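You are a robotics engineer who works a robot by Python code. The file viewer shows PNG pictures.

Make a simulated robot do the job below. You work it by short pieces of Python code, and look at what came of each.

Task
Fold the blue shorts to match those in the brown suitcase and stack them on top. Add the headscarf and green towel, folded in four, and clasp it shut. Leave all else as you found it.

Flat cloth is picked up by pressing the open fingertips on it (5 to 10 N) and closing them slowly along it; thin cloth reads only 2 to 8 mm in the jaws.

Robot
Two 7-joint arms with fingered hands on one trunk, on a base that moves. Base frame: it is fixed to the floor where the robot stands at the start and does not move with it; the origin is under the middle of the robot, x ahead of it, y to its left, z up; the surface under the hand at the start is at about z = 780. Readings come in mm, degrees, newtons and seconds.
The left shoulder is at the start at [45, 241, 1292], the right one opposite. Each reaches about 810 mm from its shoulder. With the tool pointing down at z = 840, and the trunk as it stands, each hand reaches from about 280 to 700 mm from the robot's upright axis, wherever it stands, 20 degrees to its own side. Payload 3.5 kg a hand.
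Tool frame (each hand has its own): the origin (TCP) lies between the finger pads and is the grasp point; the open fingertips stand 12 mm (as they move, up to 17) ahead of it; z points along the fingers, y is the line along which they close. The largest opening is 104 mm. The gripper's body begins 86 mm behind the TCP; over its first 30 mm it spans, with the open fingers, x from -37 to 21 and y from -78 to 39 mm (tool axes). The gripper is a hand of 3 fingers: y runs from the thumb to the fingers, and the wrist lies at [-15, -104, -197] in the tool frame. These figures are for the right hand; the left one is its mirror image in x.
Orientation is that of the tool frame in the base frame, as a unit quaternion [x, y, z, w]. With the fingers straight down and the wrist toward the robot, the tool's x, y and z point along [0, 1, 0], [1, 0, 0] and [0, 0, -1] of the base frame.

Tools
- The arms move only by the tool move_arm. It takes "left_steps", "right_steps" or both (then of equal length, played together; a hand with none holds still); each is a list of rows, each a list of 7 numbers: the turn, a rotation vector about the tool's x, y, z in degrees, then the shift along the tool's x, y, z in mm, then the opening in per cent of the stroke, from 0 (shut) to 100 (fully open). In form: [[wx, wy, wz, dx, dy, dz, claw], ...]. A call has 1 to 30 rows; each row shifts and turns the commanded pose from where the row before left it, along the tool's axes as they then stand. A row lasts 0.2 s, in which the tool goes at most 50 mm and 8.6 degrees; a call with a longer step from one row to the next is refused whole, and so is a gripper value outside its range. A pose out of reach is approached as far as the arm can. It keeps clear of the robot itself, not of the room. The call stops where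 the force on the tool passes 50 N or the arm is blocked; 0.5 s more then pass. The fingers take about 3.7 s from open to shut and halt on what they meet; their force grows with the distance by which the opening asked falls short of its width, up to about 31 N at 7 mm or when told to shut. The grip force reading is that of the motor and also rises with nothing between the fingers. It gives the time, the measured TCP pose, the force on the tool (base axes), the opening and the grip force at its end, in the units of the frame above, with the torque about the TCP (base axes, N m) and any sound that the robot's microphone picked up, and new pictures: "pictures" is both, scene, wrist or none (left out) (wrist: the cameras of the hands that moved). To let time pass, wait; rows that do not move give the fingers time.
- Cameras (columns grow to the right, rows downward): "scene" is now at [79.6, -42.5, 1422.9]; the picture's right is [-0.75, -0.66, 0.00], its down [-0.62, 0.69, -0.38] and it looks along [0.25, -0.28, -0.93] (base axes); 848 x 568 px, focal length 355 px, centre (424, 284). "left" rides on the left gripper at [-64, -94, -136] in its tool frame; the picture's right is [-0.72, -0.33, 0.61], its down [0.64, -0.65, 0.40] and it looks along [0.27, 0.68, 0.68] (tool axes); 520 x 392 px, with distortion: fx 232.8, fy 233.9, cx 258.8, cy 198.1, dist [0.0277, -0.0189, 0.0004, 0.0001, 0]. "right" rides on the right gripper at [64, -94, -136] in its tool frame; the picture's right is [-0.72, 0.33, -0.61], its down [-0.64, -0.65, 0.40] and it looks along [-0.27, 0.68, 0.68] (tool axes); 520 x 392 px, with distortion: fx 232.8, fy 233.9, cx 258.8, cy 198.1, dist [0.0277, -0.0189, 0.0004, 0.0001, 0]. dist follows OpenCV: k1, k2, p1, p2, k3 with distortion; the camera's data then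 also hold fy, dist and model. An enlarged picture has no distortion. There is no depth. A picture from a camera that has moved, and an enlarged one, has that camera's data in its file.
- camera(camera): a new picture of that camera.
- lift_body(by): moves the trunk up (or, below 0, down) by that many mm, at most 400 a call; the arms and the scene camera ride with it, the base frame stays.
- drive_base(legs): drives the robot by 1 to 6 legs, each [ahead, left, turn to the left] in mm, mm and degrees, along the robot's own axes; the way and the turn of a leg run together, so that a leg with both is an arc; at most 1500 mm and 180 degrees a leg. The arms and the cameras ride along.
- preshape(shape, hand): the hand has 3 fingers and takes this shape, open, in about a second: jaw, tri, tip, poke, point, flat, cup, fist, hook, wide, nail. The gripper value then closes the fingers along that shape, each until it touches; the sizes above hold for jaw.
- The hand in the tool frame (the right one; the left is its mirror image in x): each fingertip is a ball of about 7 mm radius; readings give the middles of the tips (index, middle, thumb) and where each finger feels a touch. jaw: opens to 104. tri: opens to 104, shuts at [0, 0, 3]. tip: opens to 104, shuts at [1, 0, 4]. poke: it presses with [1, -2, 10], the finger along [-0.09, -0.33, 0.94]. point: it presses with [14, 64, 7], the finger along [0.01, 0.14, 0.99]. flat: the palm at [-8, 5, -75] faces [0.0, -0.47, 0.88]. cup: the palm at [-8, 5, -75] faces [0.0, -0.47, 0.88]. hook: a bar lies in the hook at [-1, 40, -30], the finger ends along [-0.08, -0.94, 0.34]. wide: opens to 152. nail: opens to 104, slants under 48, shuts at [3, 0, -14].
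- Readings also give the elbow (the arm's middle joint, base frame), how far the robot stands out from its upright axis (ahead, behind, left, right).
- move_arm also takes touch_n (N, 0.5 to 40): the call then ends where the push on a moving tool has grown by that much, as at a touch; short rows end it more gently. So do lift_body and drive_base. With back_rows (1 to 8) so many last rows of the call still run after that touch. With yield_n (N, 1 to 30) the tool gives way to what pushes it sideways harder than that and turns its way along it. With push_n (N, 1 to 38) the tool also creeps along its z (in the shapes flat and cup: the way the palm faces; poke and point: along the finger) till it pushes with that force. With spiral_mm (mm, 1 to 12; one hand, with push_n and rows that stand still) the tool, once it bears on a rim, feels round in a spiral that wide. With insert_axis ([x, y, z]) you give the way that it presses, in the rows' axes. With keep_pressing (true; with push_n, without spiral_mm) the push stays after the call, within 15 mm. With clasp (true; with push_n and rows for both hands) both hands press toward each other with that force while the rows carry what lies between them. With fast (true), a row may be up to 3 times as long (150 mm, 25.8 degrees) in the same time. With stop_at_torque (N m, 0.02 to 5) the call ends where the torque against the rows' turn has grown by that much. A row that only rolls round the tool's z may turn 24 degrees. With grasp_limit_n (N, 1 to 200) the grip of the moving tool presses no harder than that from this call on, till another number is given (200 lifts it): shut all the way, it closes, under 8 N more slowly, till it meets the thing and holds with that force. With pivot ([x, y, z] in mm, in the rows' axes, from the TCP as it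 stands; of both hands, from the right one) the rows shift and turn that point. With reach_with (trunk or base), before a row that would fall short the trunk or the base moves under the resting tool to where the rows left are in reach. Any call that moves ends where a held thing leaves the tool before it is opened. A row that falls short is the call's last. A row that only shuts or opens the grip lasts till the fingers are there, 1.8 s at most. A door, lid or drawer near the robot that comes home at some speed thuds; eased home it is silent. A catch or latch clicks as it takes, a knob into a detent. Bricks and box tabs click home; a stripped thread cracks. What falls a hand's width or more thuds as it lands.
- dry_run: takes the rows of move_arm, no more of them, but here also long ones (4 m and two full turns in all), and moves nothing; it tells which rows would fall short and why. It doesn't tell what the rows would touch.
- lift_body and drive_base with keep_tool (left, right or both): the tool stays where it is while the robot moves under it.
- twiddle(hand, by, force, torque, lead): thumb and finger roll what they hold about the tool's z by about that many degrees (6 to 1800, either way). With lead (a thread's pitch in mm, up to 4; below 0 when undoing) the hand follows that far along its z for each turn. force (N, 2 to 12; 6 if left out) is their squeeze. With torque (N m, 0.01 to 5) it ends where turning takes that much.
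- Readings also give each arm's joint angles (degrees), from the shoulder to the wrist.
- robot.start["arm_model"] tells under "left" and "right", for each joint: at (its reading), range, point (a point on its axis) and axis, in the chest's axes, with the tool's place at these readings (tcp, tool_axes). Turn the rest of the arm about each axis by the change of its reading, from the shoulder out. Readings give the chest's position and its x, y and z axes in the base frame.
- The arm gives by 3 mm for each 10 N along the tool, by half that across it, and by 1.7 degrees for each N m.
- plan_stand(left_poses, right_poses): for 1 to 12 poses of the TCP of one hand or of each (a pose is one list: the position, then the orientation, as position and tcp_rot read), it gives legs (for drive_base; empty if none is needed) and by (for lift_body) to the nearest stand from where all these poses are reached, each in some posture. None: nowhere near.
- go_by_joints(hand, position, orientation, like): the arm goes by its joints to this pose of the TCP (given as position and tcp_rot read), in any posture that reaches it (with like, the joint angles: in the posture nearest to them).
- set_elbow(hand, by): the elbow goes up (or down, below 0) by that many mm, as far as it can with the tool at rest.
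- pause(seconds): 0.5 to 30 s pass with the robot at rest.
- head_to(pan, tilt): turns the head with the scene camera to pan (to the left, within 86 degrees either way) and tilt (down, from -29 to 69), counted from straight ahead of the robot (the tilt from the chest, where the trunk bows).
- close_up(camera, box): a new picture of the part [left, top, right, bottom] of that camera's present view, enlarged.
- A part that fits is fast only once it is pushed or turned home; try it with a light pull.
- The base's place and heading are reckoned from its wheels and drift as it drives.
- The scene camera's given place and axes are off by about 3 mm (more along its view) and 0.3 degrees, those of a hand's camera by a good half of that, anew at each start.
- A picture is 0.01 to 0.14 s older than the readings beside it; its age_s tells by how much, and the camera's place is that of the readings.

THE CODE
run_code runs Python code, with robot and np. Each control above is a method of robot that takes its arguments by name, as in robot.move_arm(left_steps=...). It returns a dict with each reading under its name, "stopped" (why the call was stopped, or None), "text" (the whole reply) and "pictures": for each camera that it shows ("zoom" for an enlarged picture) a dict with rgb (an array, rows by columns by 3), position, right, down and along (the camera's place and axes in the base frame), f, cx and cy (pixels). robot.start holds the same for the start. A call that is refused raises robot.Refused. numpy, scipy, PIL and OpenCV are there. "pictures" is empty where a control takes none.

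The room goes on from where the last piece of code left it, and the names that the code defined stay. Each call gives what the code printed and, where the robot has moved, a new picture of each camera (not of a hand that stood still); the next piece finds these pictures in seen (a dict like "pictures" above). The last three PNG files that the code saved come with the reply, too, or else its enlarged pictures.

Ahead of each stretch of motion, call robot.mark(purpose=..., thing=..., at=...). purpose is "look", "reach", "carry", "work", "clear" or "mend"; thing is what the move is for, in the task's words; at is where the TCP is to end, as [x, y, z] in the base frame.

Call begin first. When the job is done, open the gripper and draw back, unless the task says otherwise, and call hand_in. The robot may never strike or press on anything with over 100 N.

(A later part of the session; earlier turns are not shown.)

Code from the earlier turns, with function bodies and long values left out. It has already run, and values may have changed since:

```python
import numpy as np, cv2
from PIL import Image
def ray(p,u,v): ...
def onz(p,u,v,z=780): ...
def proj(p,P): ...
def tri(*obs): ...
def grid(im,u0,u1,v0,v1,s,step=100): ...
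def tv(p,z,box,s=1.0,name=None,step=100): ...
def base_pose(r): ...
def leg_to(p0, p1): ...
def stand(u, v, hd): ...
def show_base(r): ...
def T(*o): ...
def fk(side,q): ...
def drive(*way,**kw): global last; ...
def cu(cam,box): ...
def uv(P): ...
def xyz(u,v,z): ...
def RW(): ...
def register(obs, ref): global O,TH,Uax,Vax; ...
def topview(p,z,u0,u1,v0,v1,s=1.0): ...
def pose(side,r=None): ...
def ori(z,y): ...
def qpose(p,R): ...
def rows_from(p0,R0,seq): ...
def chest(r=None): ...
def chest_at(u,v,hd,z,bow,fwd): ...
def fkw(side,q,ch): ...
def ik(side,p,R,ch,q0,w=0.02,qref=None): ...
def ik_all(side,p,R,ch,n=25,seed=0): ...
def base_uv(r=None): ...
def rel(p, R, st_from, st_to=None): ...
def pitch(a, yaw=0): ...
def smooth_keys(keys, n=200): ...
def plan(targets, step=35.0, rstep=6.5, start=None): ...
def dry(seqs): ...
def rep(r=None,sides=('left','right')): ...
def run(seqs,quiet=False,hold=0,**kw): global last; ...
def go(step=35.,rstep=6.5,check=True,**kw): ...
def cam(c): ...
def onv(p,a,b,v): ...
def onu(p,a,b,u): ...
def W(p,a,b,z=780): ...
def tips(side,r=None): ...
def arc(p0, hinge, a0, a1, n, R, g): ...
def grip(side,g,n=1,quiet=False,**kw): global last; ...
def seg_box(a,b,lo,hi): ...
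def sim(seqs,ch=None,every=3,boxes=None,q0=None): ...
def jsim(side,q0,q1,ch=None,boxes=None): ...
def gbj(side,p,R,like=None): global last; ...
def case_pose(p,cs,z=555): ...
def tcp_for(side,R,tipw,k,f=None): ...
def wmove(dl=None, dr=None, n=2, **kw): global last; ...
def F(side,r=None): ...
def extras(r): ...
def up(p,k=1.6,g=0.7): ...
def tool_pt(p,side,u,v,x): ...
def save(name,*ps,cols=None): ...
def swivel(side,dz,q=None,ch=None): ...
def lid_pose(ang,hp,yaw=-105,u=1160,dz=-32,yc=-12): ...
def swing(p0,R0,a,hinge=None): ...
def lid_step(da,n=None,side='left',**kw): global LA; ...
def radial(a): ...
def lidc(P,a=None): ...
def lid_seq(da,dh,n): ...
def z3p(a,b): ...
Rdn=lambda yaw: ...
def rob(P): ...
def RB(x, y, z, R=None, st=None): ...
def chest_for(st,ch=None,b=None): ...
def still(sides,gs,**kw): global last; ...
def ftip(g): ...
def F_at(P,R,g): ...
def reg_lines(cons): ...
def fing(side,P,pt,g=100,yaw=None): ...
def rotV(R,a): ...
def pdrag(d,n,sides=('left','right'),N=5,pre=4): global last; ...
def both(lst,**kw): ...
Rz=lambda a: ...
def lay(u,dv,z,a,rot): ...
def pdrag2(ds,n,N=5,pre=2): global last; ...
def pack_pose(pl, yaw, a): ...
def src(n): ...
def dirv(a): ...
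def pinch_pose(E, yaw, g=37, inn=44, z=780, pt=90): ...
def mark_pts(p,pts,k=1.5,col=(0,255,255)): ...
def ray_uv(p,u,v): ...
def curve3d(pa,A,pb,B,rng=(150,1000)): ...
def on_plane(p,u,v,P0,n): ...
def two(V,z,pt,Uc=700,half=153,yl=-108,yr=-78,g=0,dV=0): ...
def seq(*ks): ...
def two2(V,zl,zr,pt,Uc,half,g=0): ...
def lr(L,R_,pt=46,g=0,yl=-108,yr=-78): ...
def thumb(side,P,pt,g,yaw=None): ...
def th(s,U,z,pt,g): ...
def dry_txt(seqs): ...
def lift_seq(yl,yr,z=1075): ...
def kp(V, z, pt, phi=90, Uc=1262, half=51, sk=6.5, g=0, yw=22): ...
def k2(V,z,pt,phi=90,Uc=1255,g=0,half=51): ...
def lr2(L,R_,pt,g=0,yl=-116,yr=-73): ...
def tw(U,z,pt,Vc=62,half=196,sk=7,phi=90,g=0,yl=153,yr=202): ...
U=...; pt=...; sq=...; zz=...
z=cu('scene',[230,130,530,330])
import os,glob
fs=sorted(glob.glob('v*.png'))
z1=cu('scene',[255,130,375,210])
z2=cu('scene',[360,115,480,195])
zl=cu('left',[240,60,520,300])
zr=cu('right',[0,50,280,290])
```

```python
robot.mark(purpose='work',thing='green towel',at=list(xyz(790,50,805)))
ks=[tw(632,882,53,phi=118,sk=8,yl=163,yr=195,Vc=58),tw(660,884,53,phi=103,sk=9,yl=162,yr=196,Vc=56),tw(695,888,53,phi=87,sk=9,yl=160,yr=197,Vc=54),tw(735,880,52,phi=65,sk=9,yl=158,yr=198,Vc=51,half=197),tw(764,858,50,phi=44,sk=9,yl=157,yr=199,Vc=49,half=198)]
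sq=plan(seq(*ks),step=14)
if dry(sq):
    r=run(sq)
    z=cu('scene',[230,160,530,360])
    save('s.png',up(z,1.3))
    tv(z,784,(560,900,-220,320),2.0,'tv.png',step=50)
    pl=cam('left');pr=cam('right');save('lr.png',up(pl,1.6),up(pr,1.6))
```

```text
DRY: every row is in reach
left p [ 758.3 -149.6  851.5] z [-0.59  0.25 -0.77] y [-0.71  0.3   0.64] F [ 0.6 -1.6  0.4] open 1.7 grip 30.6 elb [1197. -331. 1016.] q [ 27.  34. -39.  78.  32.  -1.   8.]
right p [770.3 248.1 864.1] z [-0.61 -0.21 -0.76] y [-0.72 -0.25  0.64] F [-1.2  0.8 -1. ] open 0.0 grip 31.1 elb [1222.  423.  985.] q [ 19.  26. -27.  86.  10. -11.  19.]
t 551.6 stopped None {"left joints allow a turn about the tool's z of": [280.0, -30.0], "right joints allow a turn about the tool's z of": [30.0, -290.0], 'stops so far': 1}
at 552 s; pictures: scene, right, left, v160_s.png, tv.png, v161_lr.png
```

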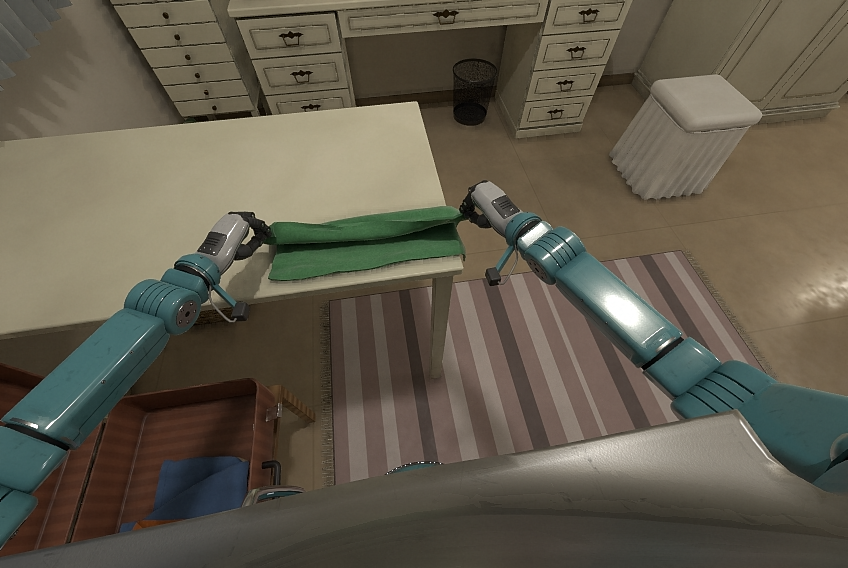

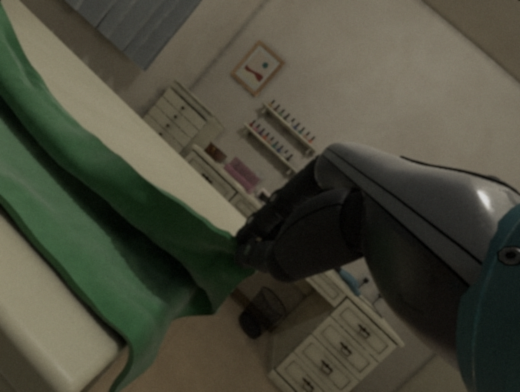

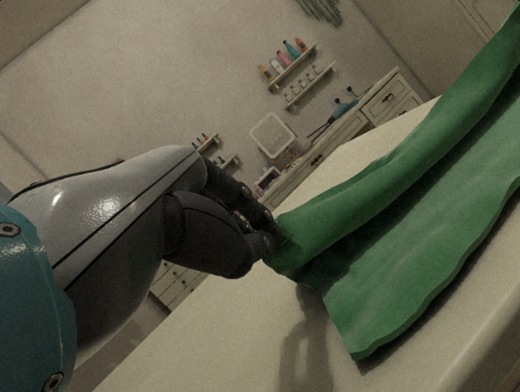

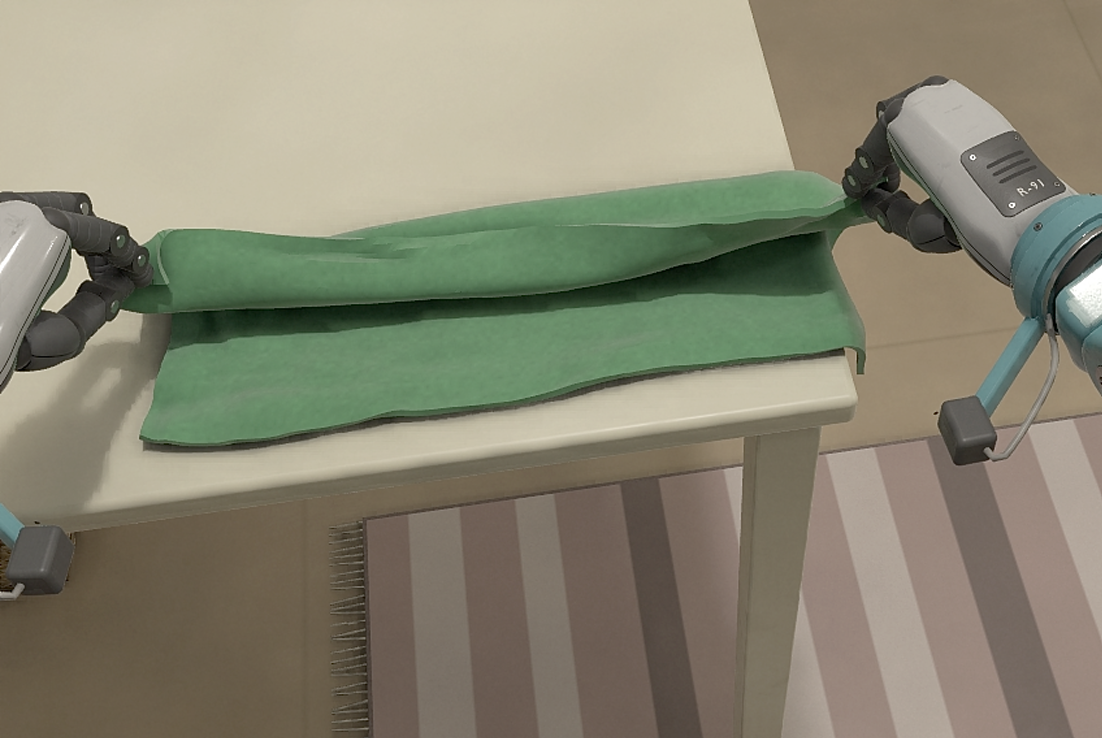

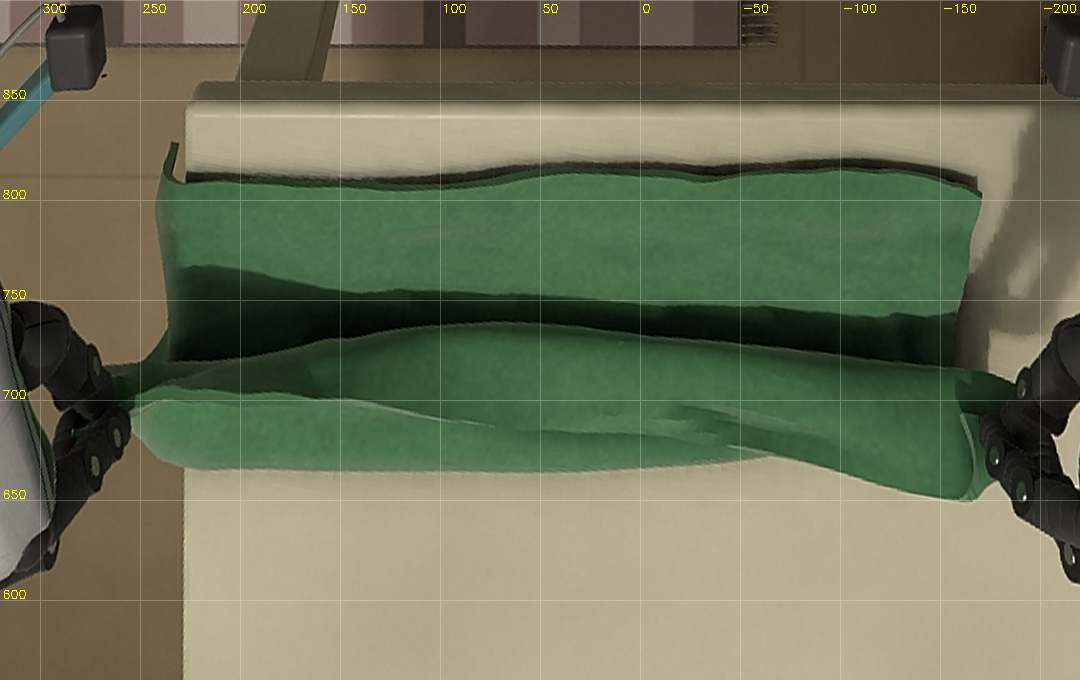

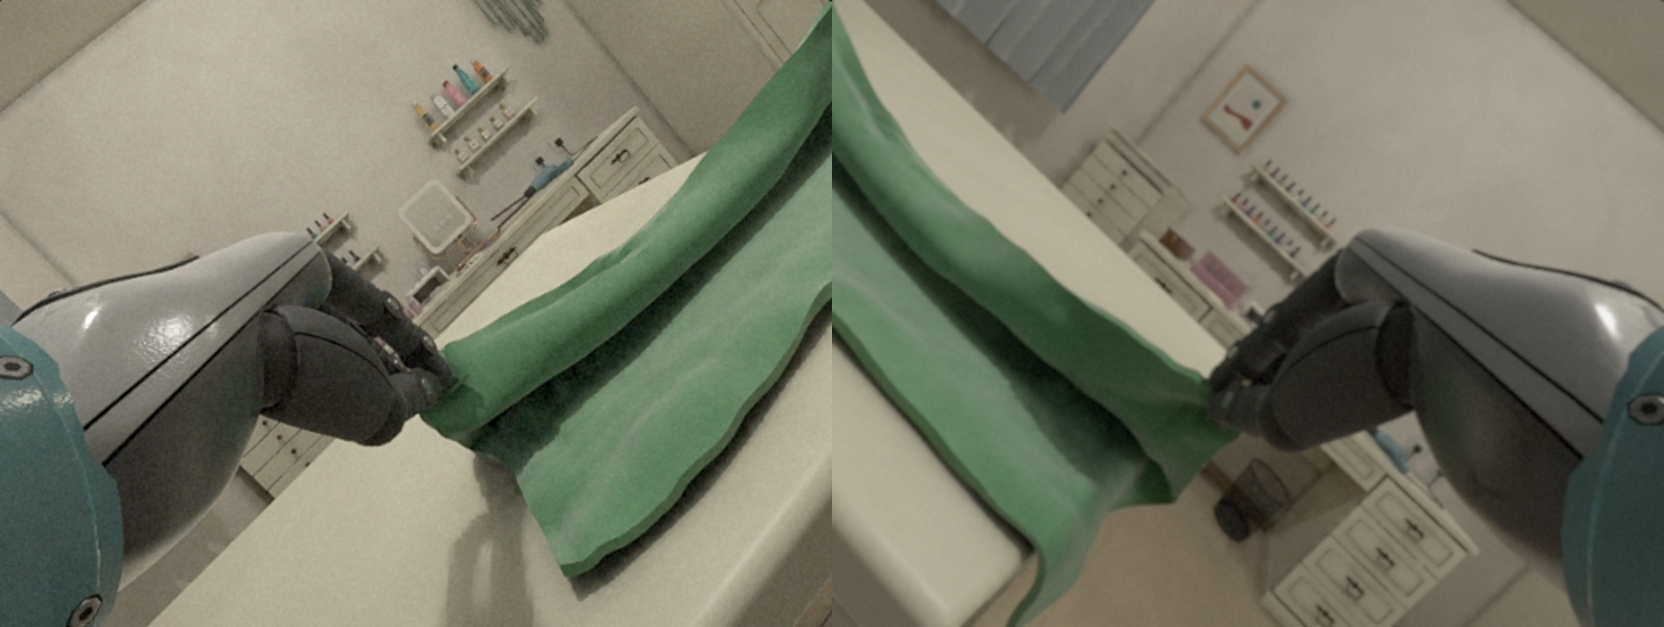

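```python
z1=cu('scene',[255,195,375,275]);z2=cu('scene',[360,180,480,260])
save('a.png',up(z1,1.0,0.6),up(z2,1.0,0.6))
zl=cu('left',[240,0,520,300]);zr=cu('right',[0,20,280,320])
save('b.png',up(zl,1.5,0.6),up(zr,1.5,0.6))
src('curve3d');print(zl['rgb'].shape,uv(zl['position']),uv(zr['position']),uv(z1['position']))
```

```text
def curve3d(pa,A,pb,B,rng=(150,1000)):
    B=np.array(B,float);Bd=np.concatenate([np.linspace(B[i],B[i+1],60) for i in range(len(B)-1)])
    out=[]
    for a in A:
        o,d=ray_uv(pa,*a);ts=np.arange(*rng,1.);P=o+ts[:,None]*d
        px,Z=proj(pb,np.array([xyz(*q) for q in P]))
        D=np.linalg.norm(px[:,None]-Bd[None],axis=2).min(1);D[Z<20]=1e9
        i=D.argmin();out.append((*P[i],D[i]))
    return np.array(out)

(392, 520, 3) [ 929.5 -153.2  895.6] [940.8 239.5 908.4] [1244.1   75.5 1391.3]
at 552 s; pictures: v162_a.png, v163_b.png
```

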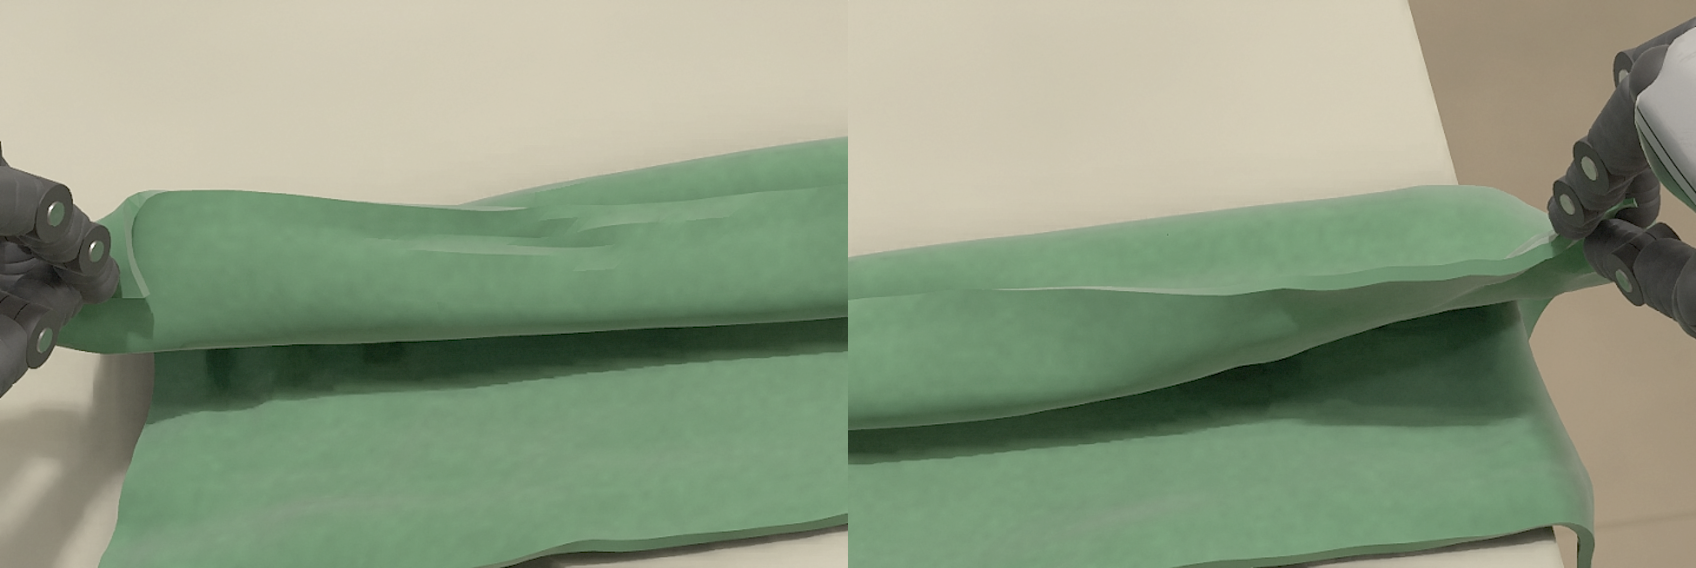

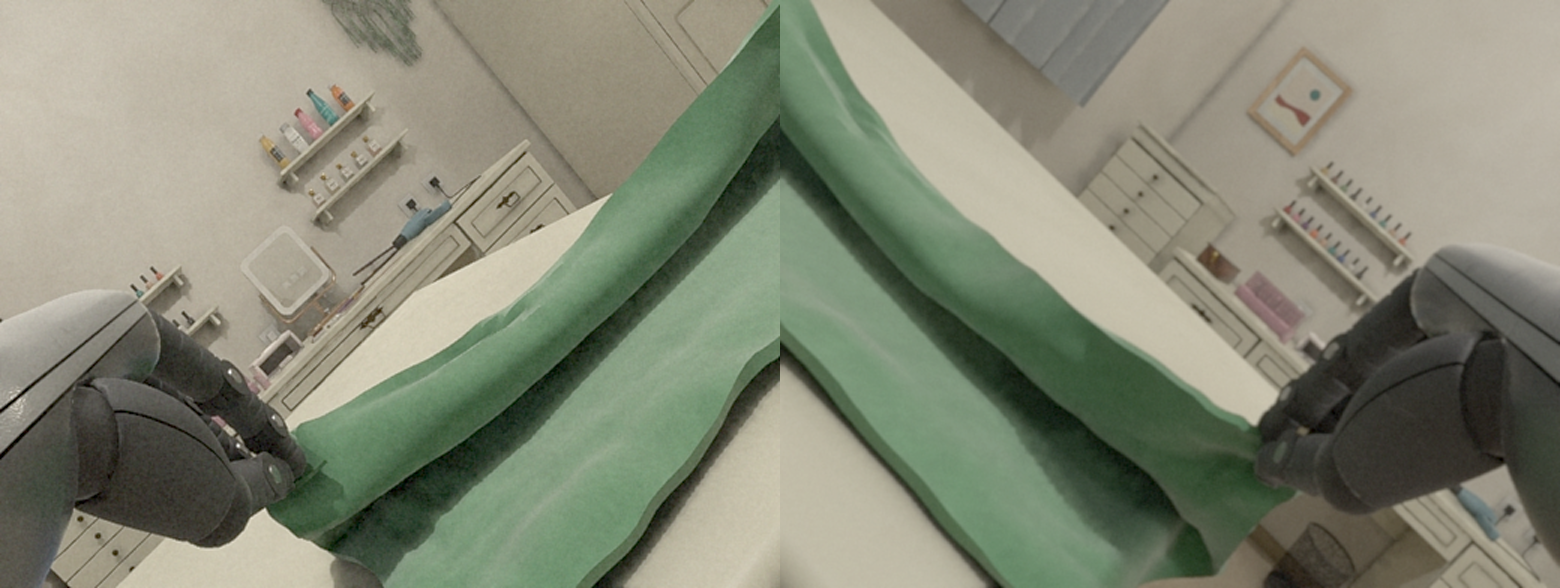

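```python
import matplotlib
matplotlib.use('Agg')
import matplotlib.pyplot as plt
def rays_at(p,pts,k,V):
    pts=np.array(pts,float)/k
    B=np.concatenate([np.linspace(pts[i],pts[i+1],40) for i in range(len(pts)-1)])
    return [ray_uv(p,*b) for b in B]
hemL=[(305,428),(380,385),(450,345),(520,305),(570,250),(610,195),(700,80),(778,2)]
rolL=[(320,540),(400,490),(500,410),(600,320),(700,220),(778,125)]
hemR=[(1255-780,428),(1150-780,360),(1060-780,295),(950-780,205),(870-780,115),(800-780,15)]
rolR=[(1180-780,480),(1080-780,405),(980-780,330),(900-780,272),(785-780,140)]
hemS1=[(150,190),(300,198),(460,207),(600,205),(840,187)];rolS1=[(150,352),(400,342),(600,330),(840,317)]
hemS2=[(0,297),(150,290),(380,293),(560,275),(700,250)];rolS2=[(0,430),(200,410),(400,365),(600,315)]
def sect(V):
    out=[]
    for nm,p,pts,k in(('hL',zl,hemL,1.5),('rL',zl,rolL,1.5),('hR',zr,hemR,1.5),('rR',zr,rolR,1.5),('hS',z1,hemS1,1),('rS',z1,rolS1,1),('hS',z2,hemS2,1),('rS',z2,rolS2,1)):
        C=[]
        for o,d in rays_at(p,pts,k,V):
            t=(V-o[1])/d[1]
            if t>0: C.append(o+t*d)
        out.append((nm,np.array(C)))
    return out
fig,ax=plt.subplots(1,3,figsize=(16,5.5))
for a,V in zip(ax,(-90,20,130)):
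    for nm,C in sect(V):
        if len(C): a.plot(C[:,0],C[:,2],'-' if nm[0]=='h' else '--',label=nm,color={'L':'b','R':'r','S':'g'}[nm[1]])
    a.set_xlim(670,830);a.set_ylim(770,900);a.set_aspect(1);a.grid();a.set_title(V)
ax[0].legend();plt.tight_layout();plt.savefig('sec.png',dpi=90)
```

```text
Traceback (most recent call last):
  File "code199", line 1, in <module>
    import matplotlib
ModuleNotFoundError: No module named 'matplotlib'
at 552 s; pictures: none, as the robot has not moved
```

```python
def rays_at(p,pts,k):
    pts=np.array(pts,float)/k
    B=np.concatenate([np.linspace(pts[i],pts[i+1],30) for i in range(len(pts)-1)])
    return [ray_uv(p,*b) for b in B]
hemL=[(305,428),(380,385),(450,345),(520,305),(570,250),(610,195),(700,80),(778,2)]
rolL=[(320,540),(400,490),(500,410),(600,320),(700,220),(778,125)]
hemR=[(1255-780,428),(1150-780,360),(1060-780,295),(950-780,205),(870-780,115),(800-780,15)]
rolR=[(1180-780,480),(1080-780,405),(980-780,330),(900-780,272),(785-780,140)]
hemS1=[(150,190),(300,198),(460,207),(600,205),(840,187)];rolS1=[(150,352),(400,342),(600,330),(840,317)]
hemS2=[(0,297),(150,290),(380,293),(560,275),(700,250)];rolS2=[(0,430),(200,410),(400,365),(600,315)]
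ims=[]
for V in(-90,20,130):
    im=np.full((520,560,3),255,np.uint8);f=lambda u,zz:(int((u-680)*4),int((900-zz)*4))
    for u in range(680,821,20): cv2.line(im,f(u,770),f(u,900),(210,210,210));cv2.putText(im,str(u),f(u,772),0,.4,(0,0,0))
    for zz in range(780,901,20): cv2.line(im,f(680,zz),f(820,zz),(210,210,210));cv2.putText(im,str(zz),f(681,zz),0,.4,(0,0,0))
    for nm,p,pts,k in(('hL',zl,hemL,1.5),('rL',zl,rolL,1.5),('hR',zr,hemR,1.5),('rR',zr,rolR,1.5),('hS',z1,hemS1,1),('rS',z1,rolS1,1),('hS',z2,hemS2,1),('rS',z2,rolS2,1)):
        for o,d in rays_at(p,pts,k):
            t=(V-o[1])/d[1]
            if t>0:
                P=o+t*d;cv2.circle(im,f(P[0],P[2]),3 if nm[0]=='h' else 1,{'L':(0,0,255),'R':(255,0,0),'S':(0,160,0)}[nm[1]],-1)
    cv2.putText(im,'V=%d'%V,(250,30),0,.8,(0,0,0));ims.append(im)
Image.fromarray(np.hstack(ims)).save('sec.png')
```

```text
at 552 s; pictures: sec.png
```

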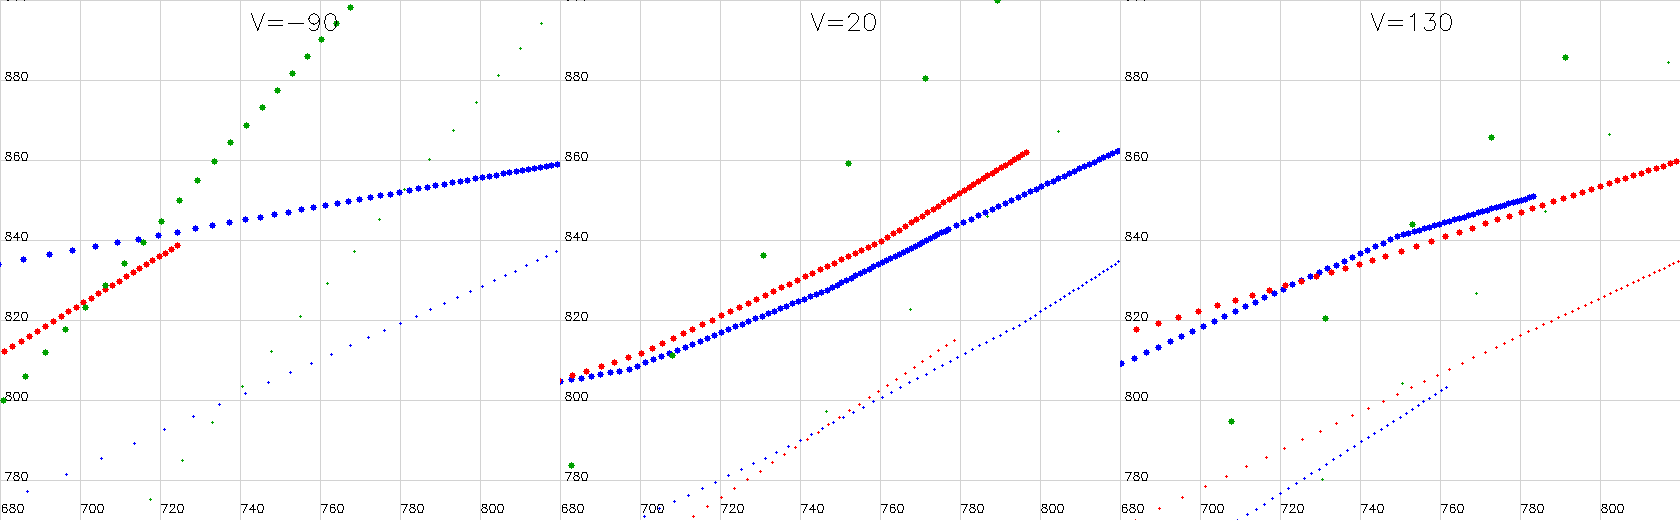

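```python
def l2(L,R_,pt,g=0,yl=157,yr=199): return {'left':(np.array(L,float),pitch(pt,yl),g),'right':(np.array(R_,float),pitch(pt,yr),g)}
sq=plan(seq(l2((766,-157,845),(782,251,853),46),l2((776,-161,833),(793,251,840),42)),step=7,rstep=3)
if dry(sq):
    r=run(sq,hold=2)
    z=cu('scene',[230,160,530,360])
    save('s.png',up(z,1.3))
    tv(z,784,(560,900,-220,320),2.0,'tv.png',step=50)
    pl=cam('left');pr=cam('right');save('lr.png',up(pl,1.6),up(pr,1.6))
```

```text
DRY: every row is in reach
left p [ 775.7 -160.7  833.5] z [-0.69  0.29 -0.67] y [-0.61  0.26  0.75] F [ 1.4 -1.3  0. ] open 1.7 grip 31.4 elb [1211. -330. 1008.] q [ 23.  34. -40.  71.  31.  16.   9.]
right p [793.5 250.6 840.1] z [-0.7  -0.24 -0.67] y [-0.63 -0.22  0.74] F [-2.1  1.1 -1.4] open 0.0 grip 31.1 elb [1253.  407.  970.] q [ 12.  22. -23.  81.   7.   5.  16.]
t 553.7 stopped None {'left_mean force': [0.76, -1.65, 0.18], 'right_mean force': [-0.98, 1.55, -1.27], "left joints allow a turn about the tool's z of": [270.0, -40.0], "right joints allow a turn about the tool's z of": [30.0, -280.0], 'stops so far': 1}
at 554 s; pictures: scene, right, left, v164_s.png, tv.png, v165_lr.png
```

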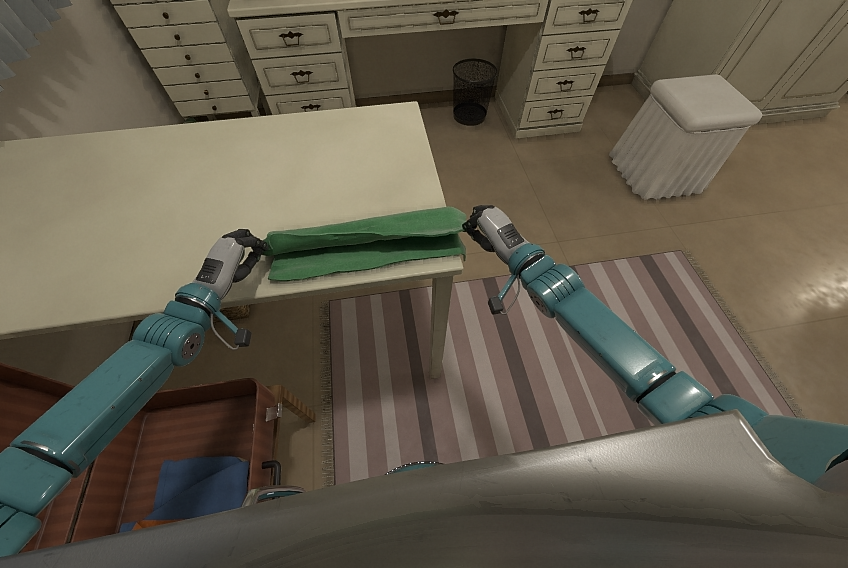

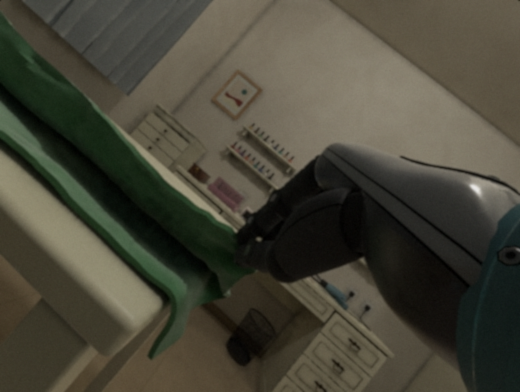

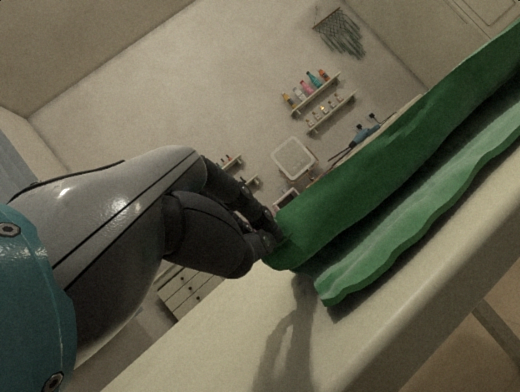

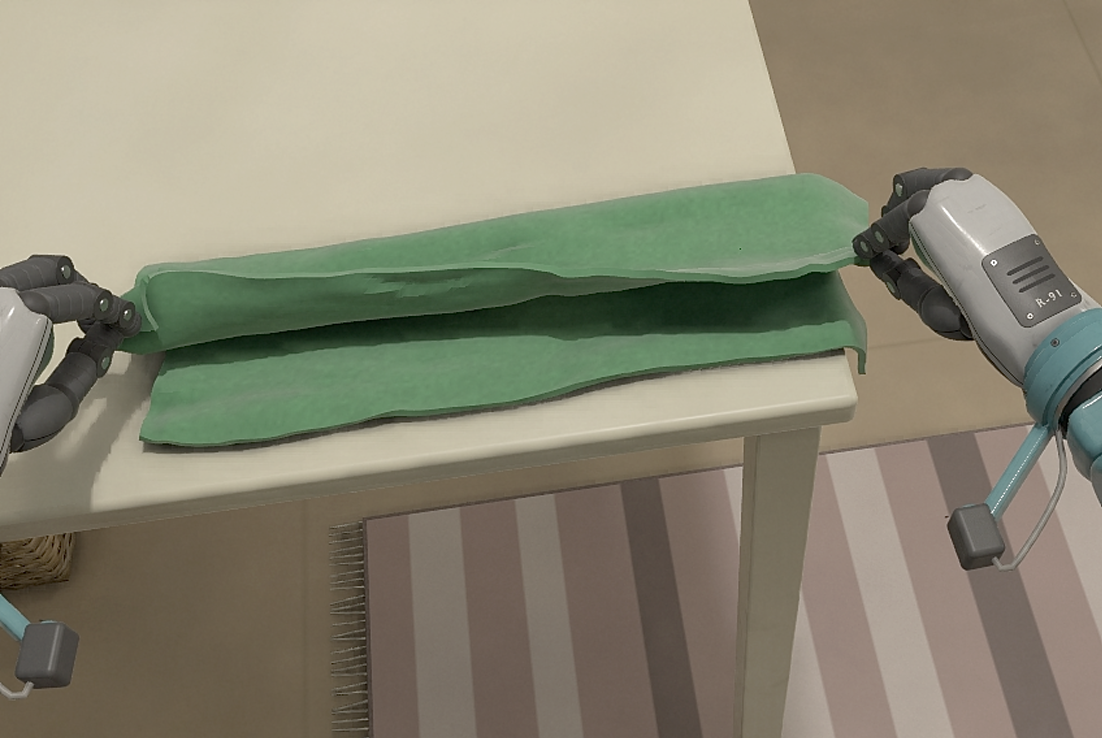

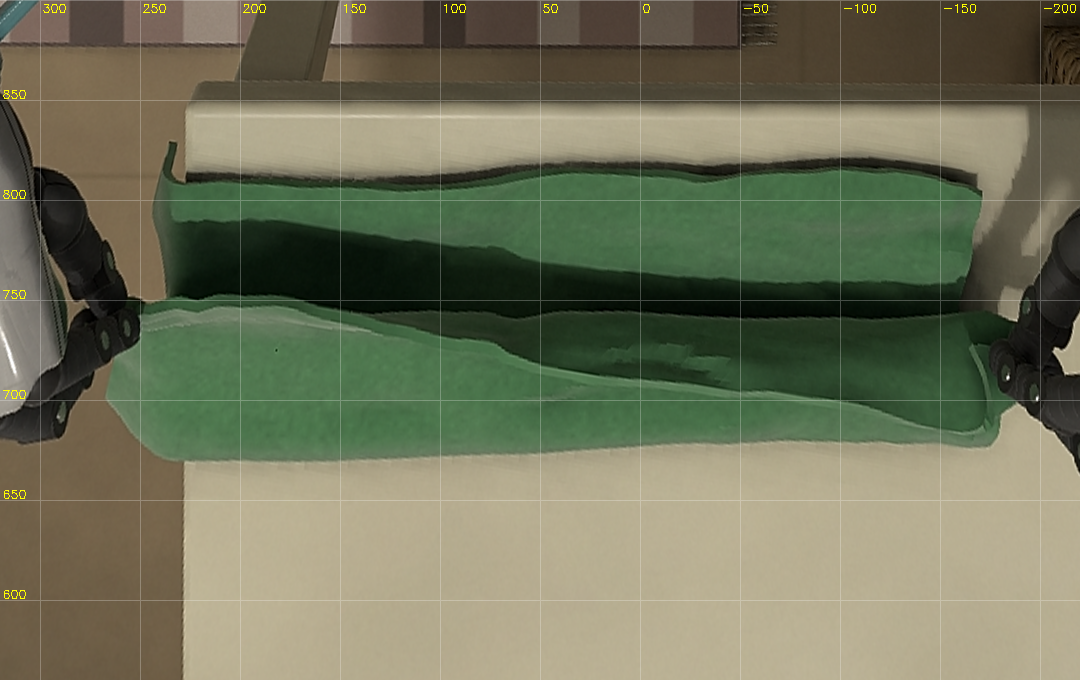

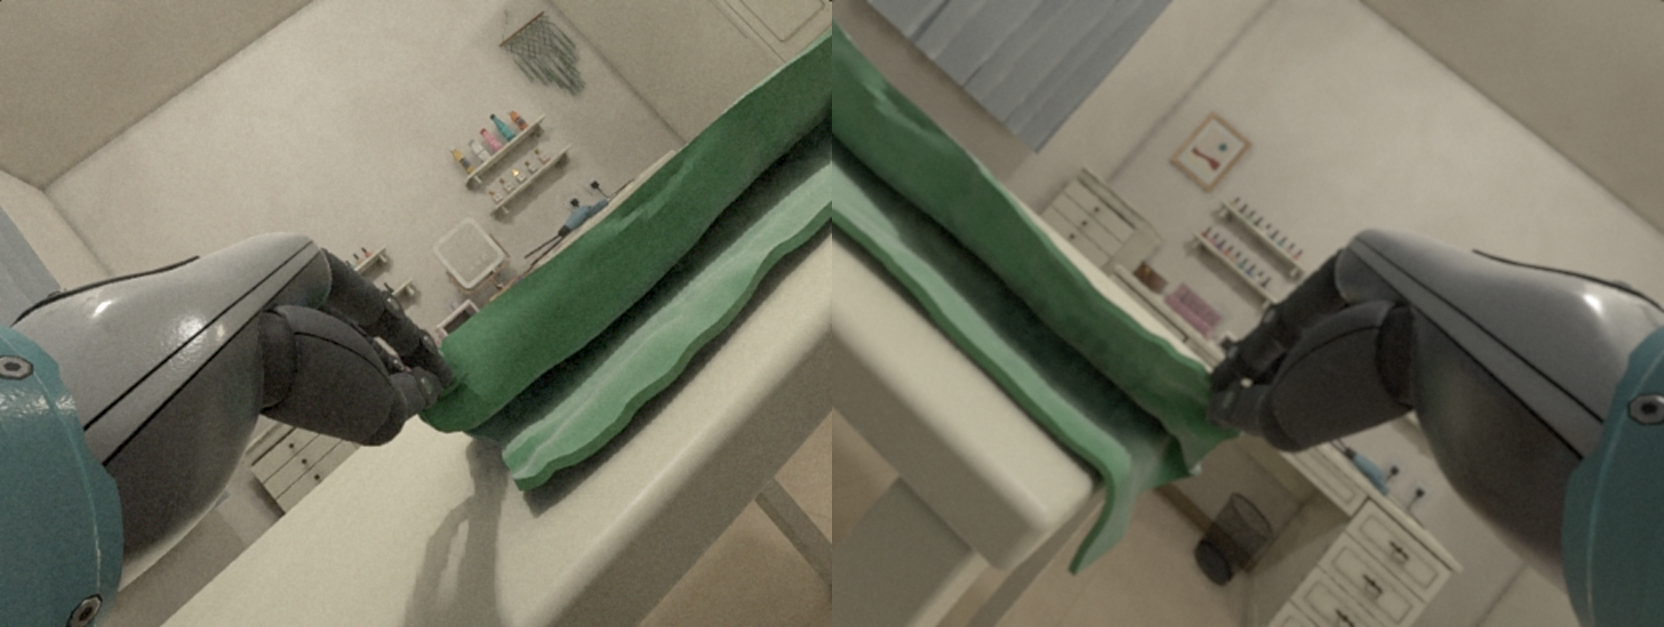

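```python
sq=plan(seq(l2((782,-163,820),(800,251,818),41),l2((786,-164,808),(804,251,798),41)),step=7,rstep=3)
if dry(sq):
    r=run(sq,hold=2)
    z=cu('scene',[230,160,530,360])
    save('s.png',up(z,1.3))
    tv(z,788,(560,900,-220,320),2.0,'tv.png',step=50)
    pl=cam('left');pr=cam('right');save('lr.png',up(pl,1.6),up(pr,1.6))
```

```text
DRY: every row is in reach
left p [ 786.1 -164.   807.9] z [-0.69  0.3  -0.66] y [-0.61  0.26  0.75] F [ 1.2 -0.8  0.8] open 1.4 grip 31.4 elb [1213. -323. 1003.] q [ 23.  33. -42.  65.  30.  22.  10.]
right p [803.5 250.6 798.5] z [-0.71 -0.25 -0.65] y [-0.62 -0.21  0.76] F [-1.7  0.4  0.5] open 0.0 grip 30.5 elb [1252.  392.  965.] q [ 12.  19. -23.  71.   6.  16.  15.]
t 556.3 stopped None {'left_mean force': [0.86, -1.32, 0.96], 'right_mean force': [-1.17, 1.08, 0.37], "left joints allow a turn about the tool's z of": [260.0, -40.0], "right joints allow a turn about the tool's z of": [30.0, -280.0], 'stops so far': 1}
at 556 s; pictures: scene, right, left, v166_s.png, tv.png, v167_lr.png
```

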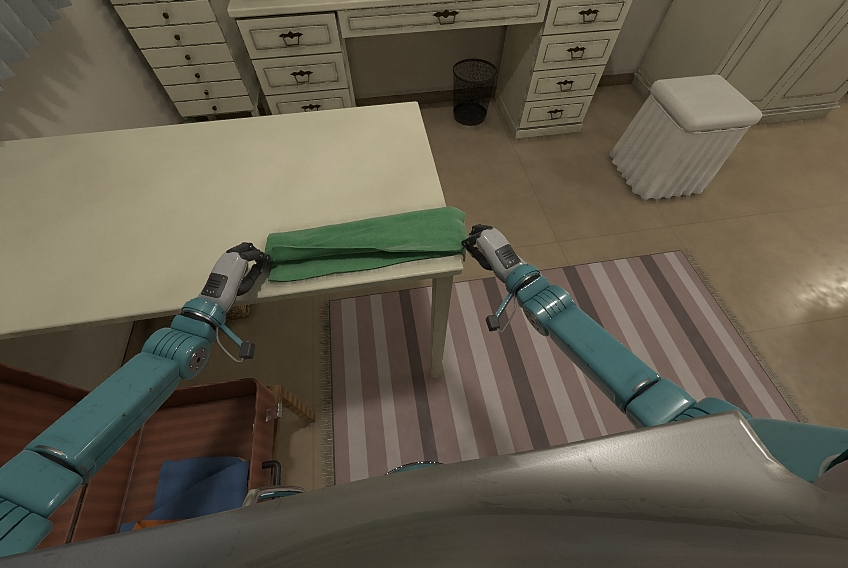

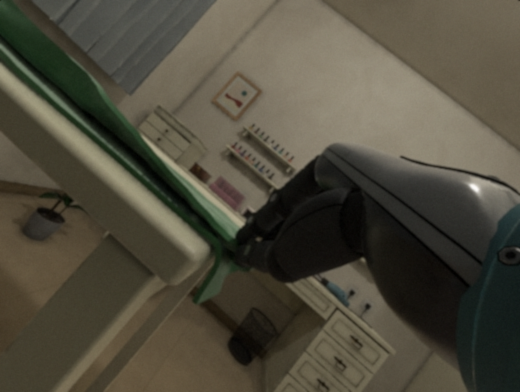

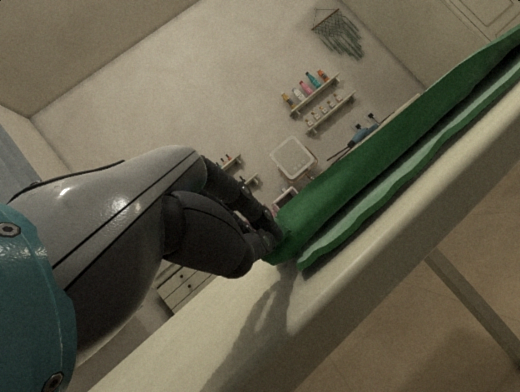

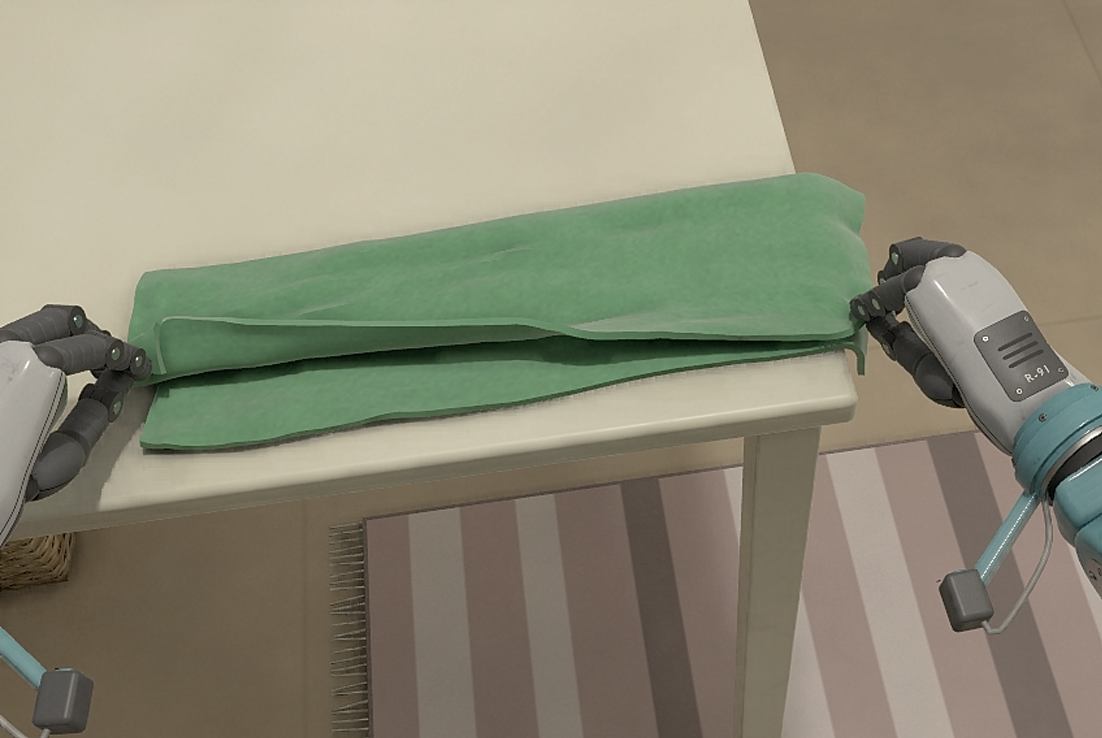

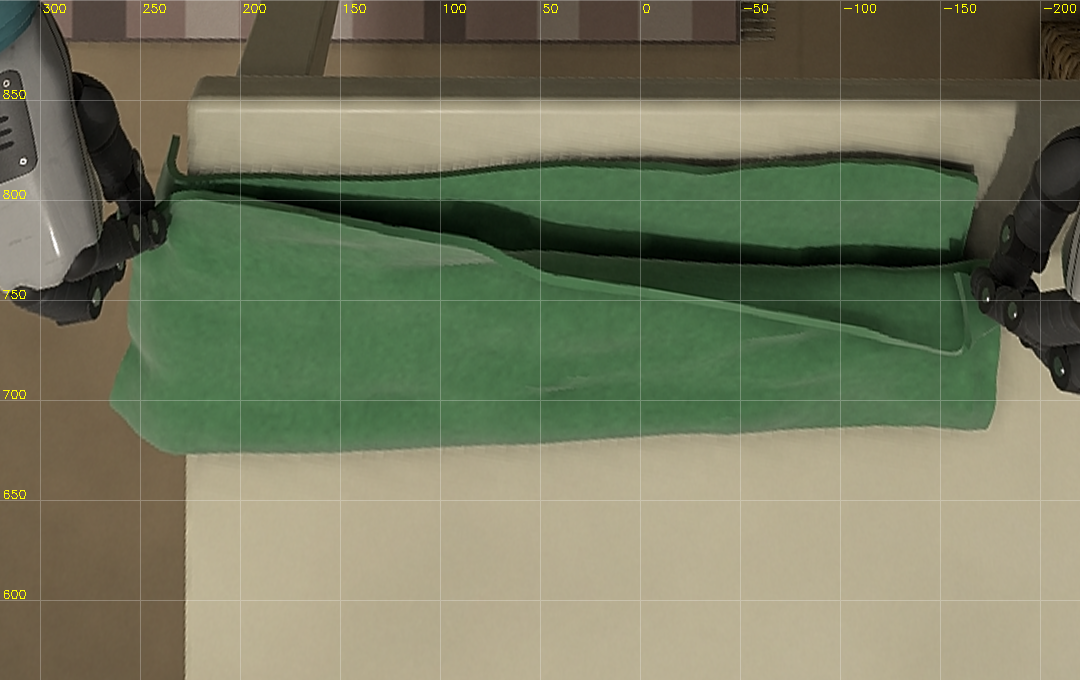

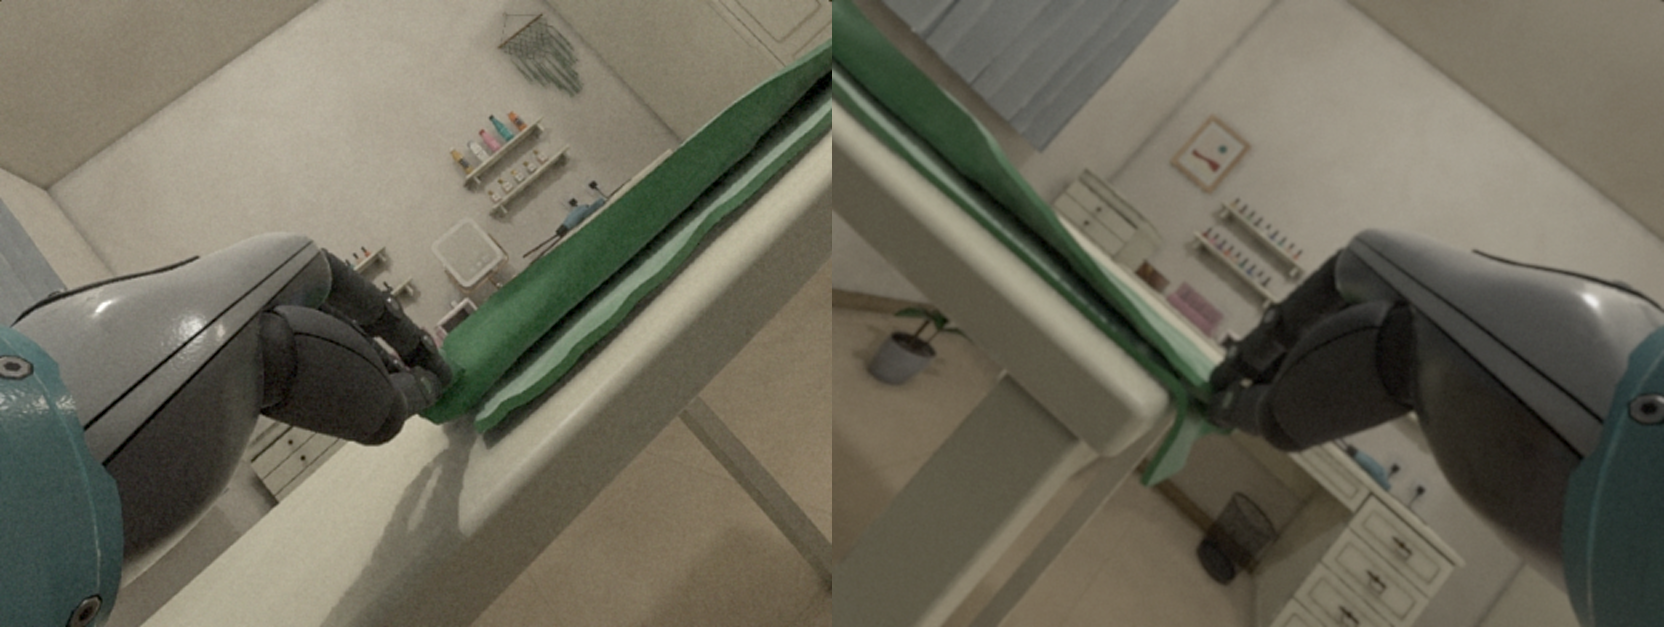

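```python
robot.mark(purpose='clear',thing='green towel',at=list(xyz(850,-215,850)))
R0=pitch(41,157)
sq=plan({'left':[((789,-164,811),R0,10),((794,-166,816),R0,22),((806,-176,821),R0,32),((830,-200,830),R0,36),((850,-215,850),R0,36)]},step=7)
if dry(sq):
    r=run(sq)
    z=cu('scene',[230,160,530,360])
    save('s.png',up(z,1.3))
    tv(z,788,(560,900,-220,320),2.0,'tv.png',step=50)
```

```text
DRY: every row is in reach
left p [ 849.7 -215.7  850. ] z [-0.7   0.3  -0.65] y [-0.6   0.26  0.76] F [ 1.2 -1.7 -0.1] open 35.4 grip 0.1 elb [1281. -384. 1031.] q [  7.  46. -33.  87.  37.  20.   5.]
t 559.6 stopped None {"left joints allow a turn about the tool's z of": [250.0, -40.0], 'stops so far': 1}
at 560 s; pictures: scene, left, v168_s.png, tv.png
```

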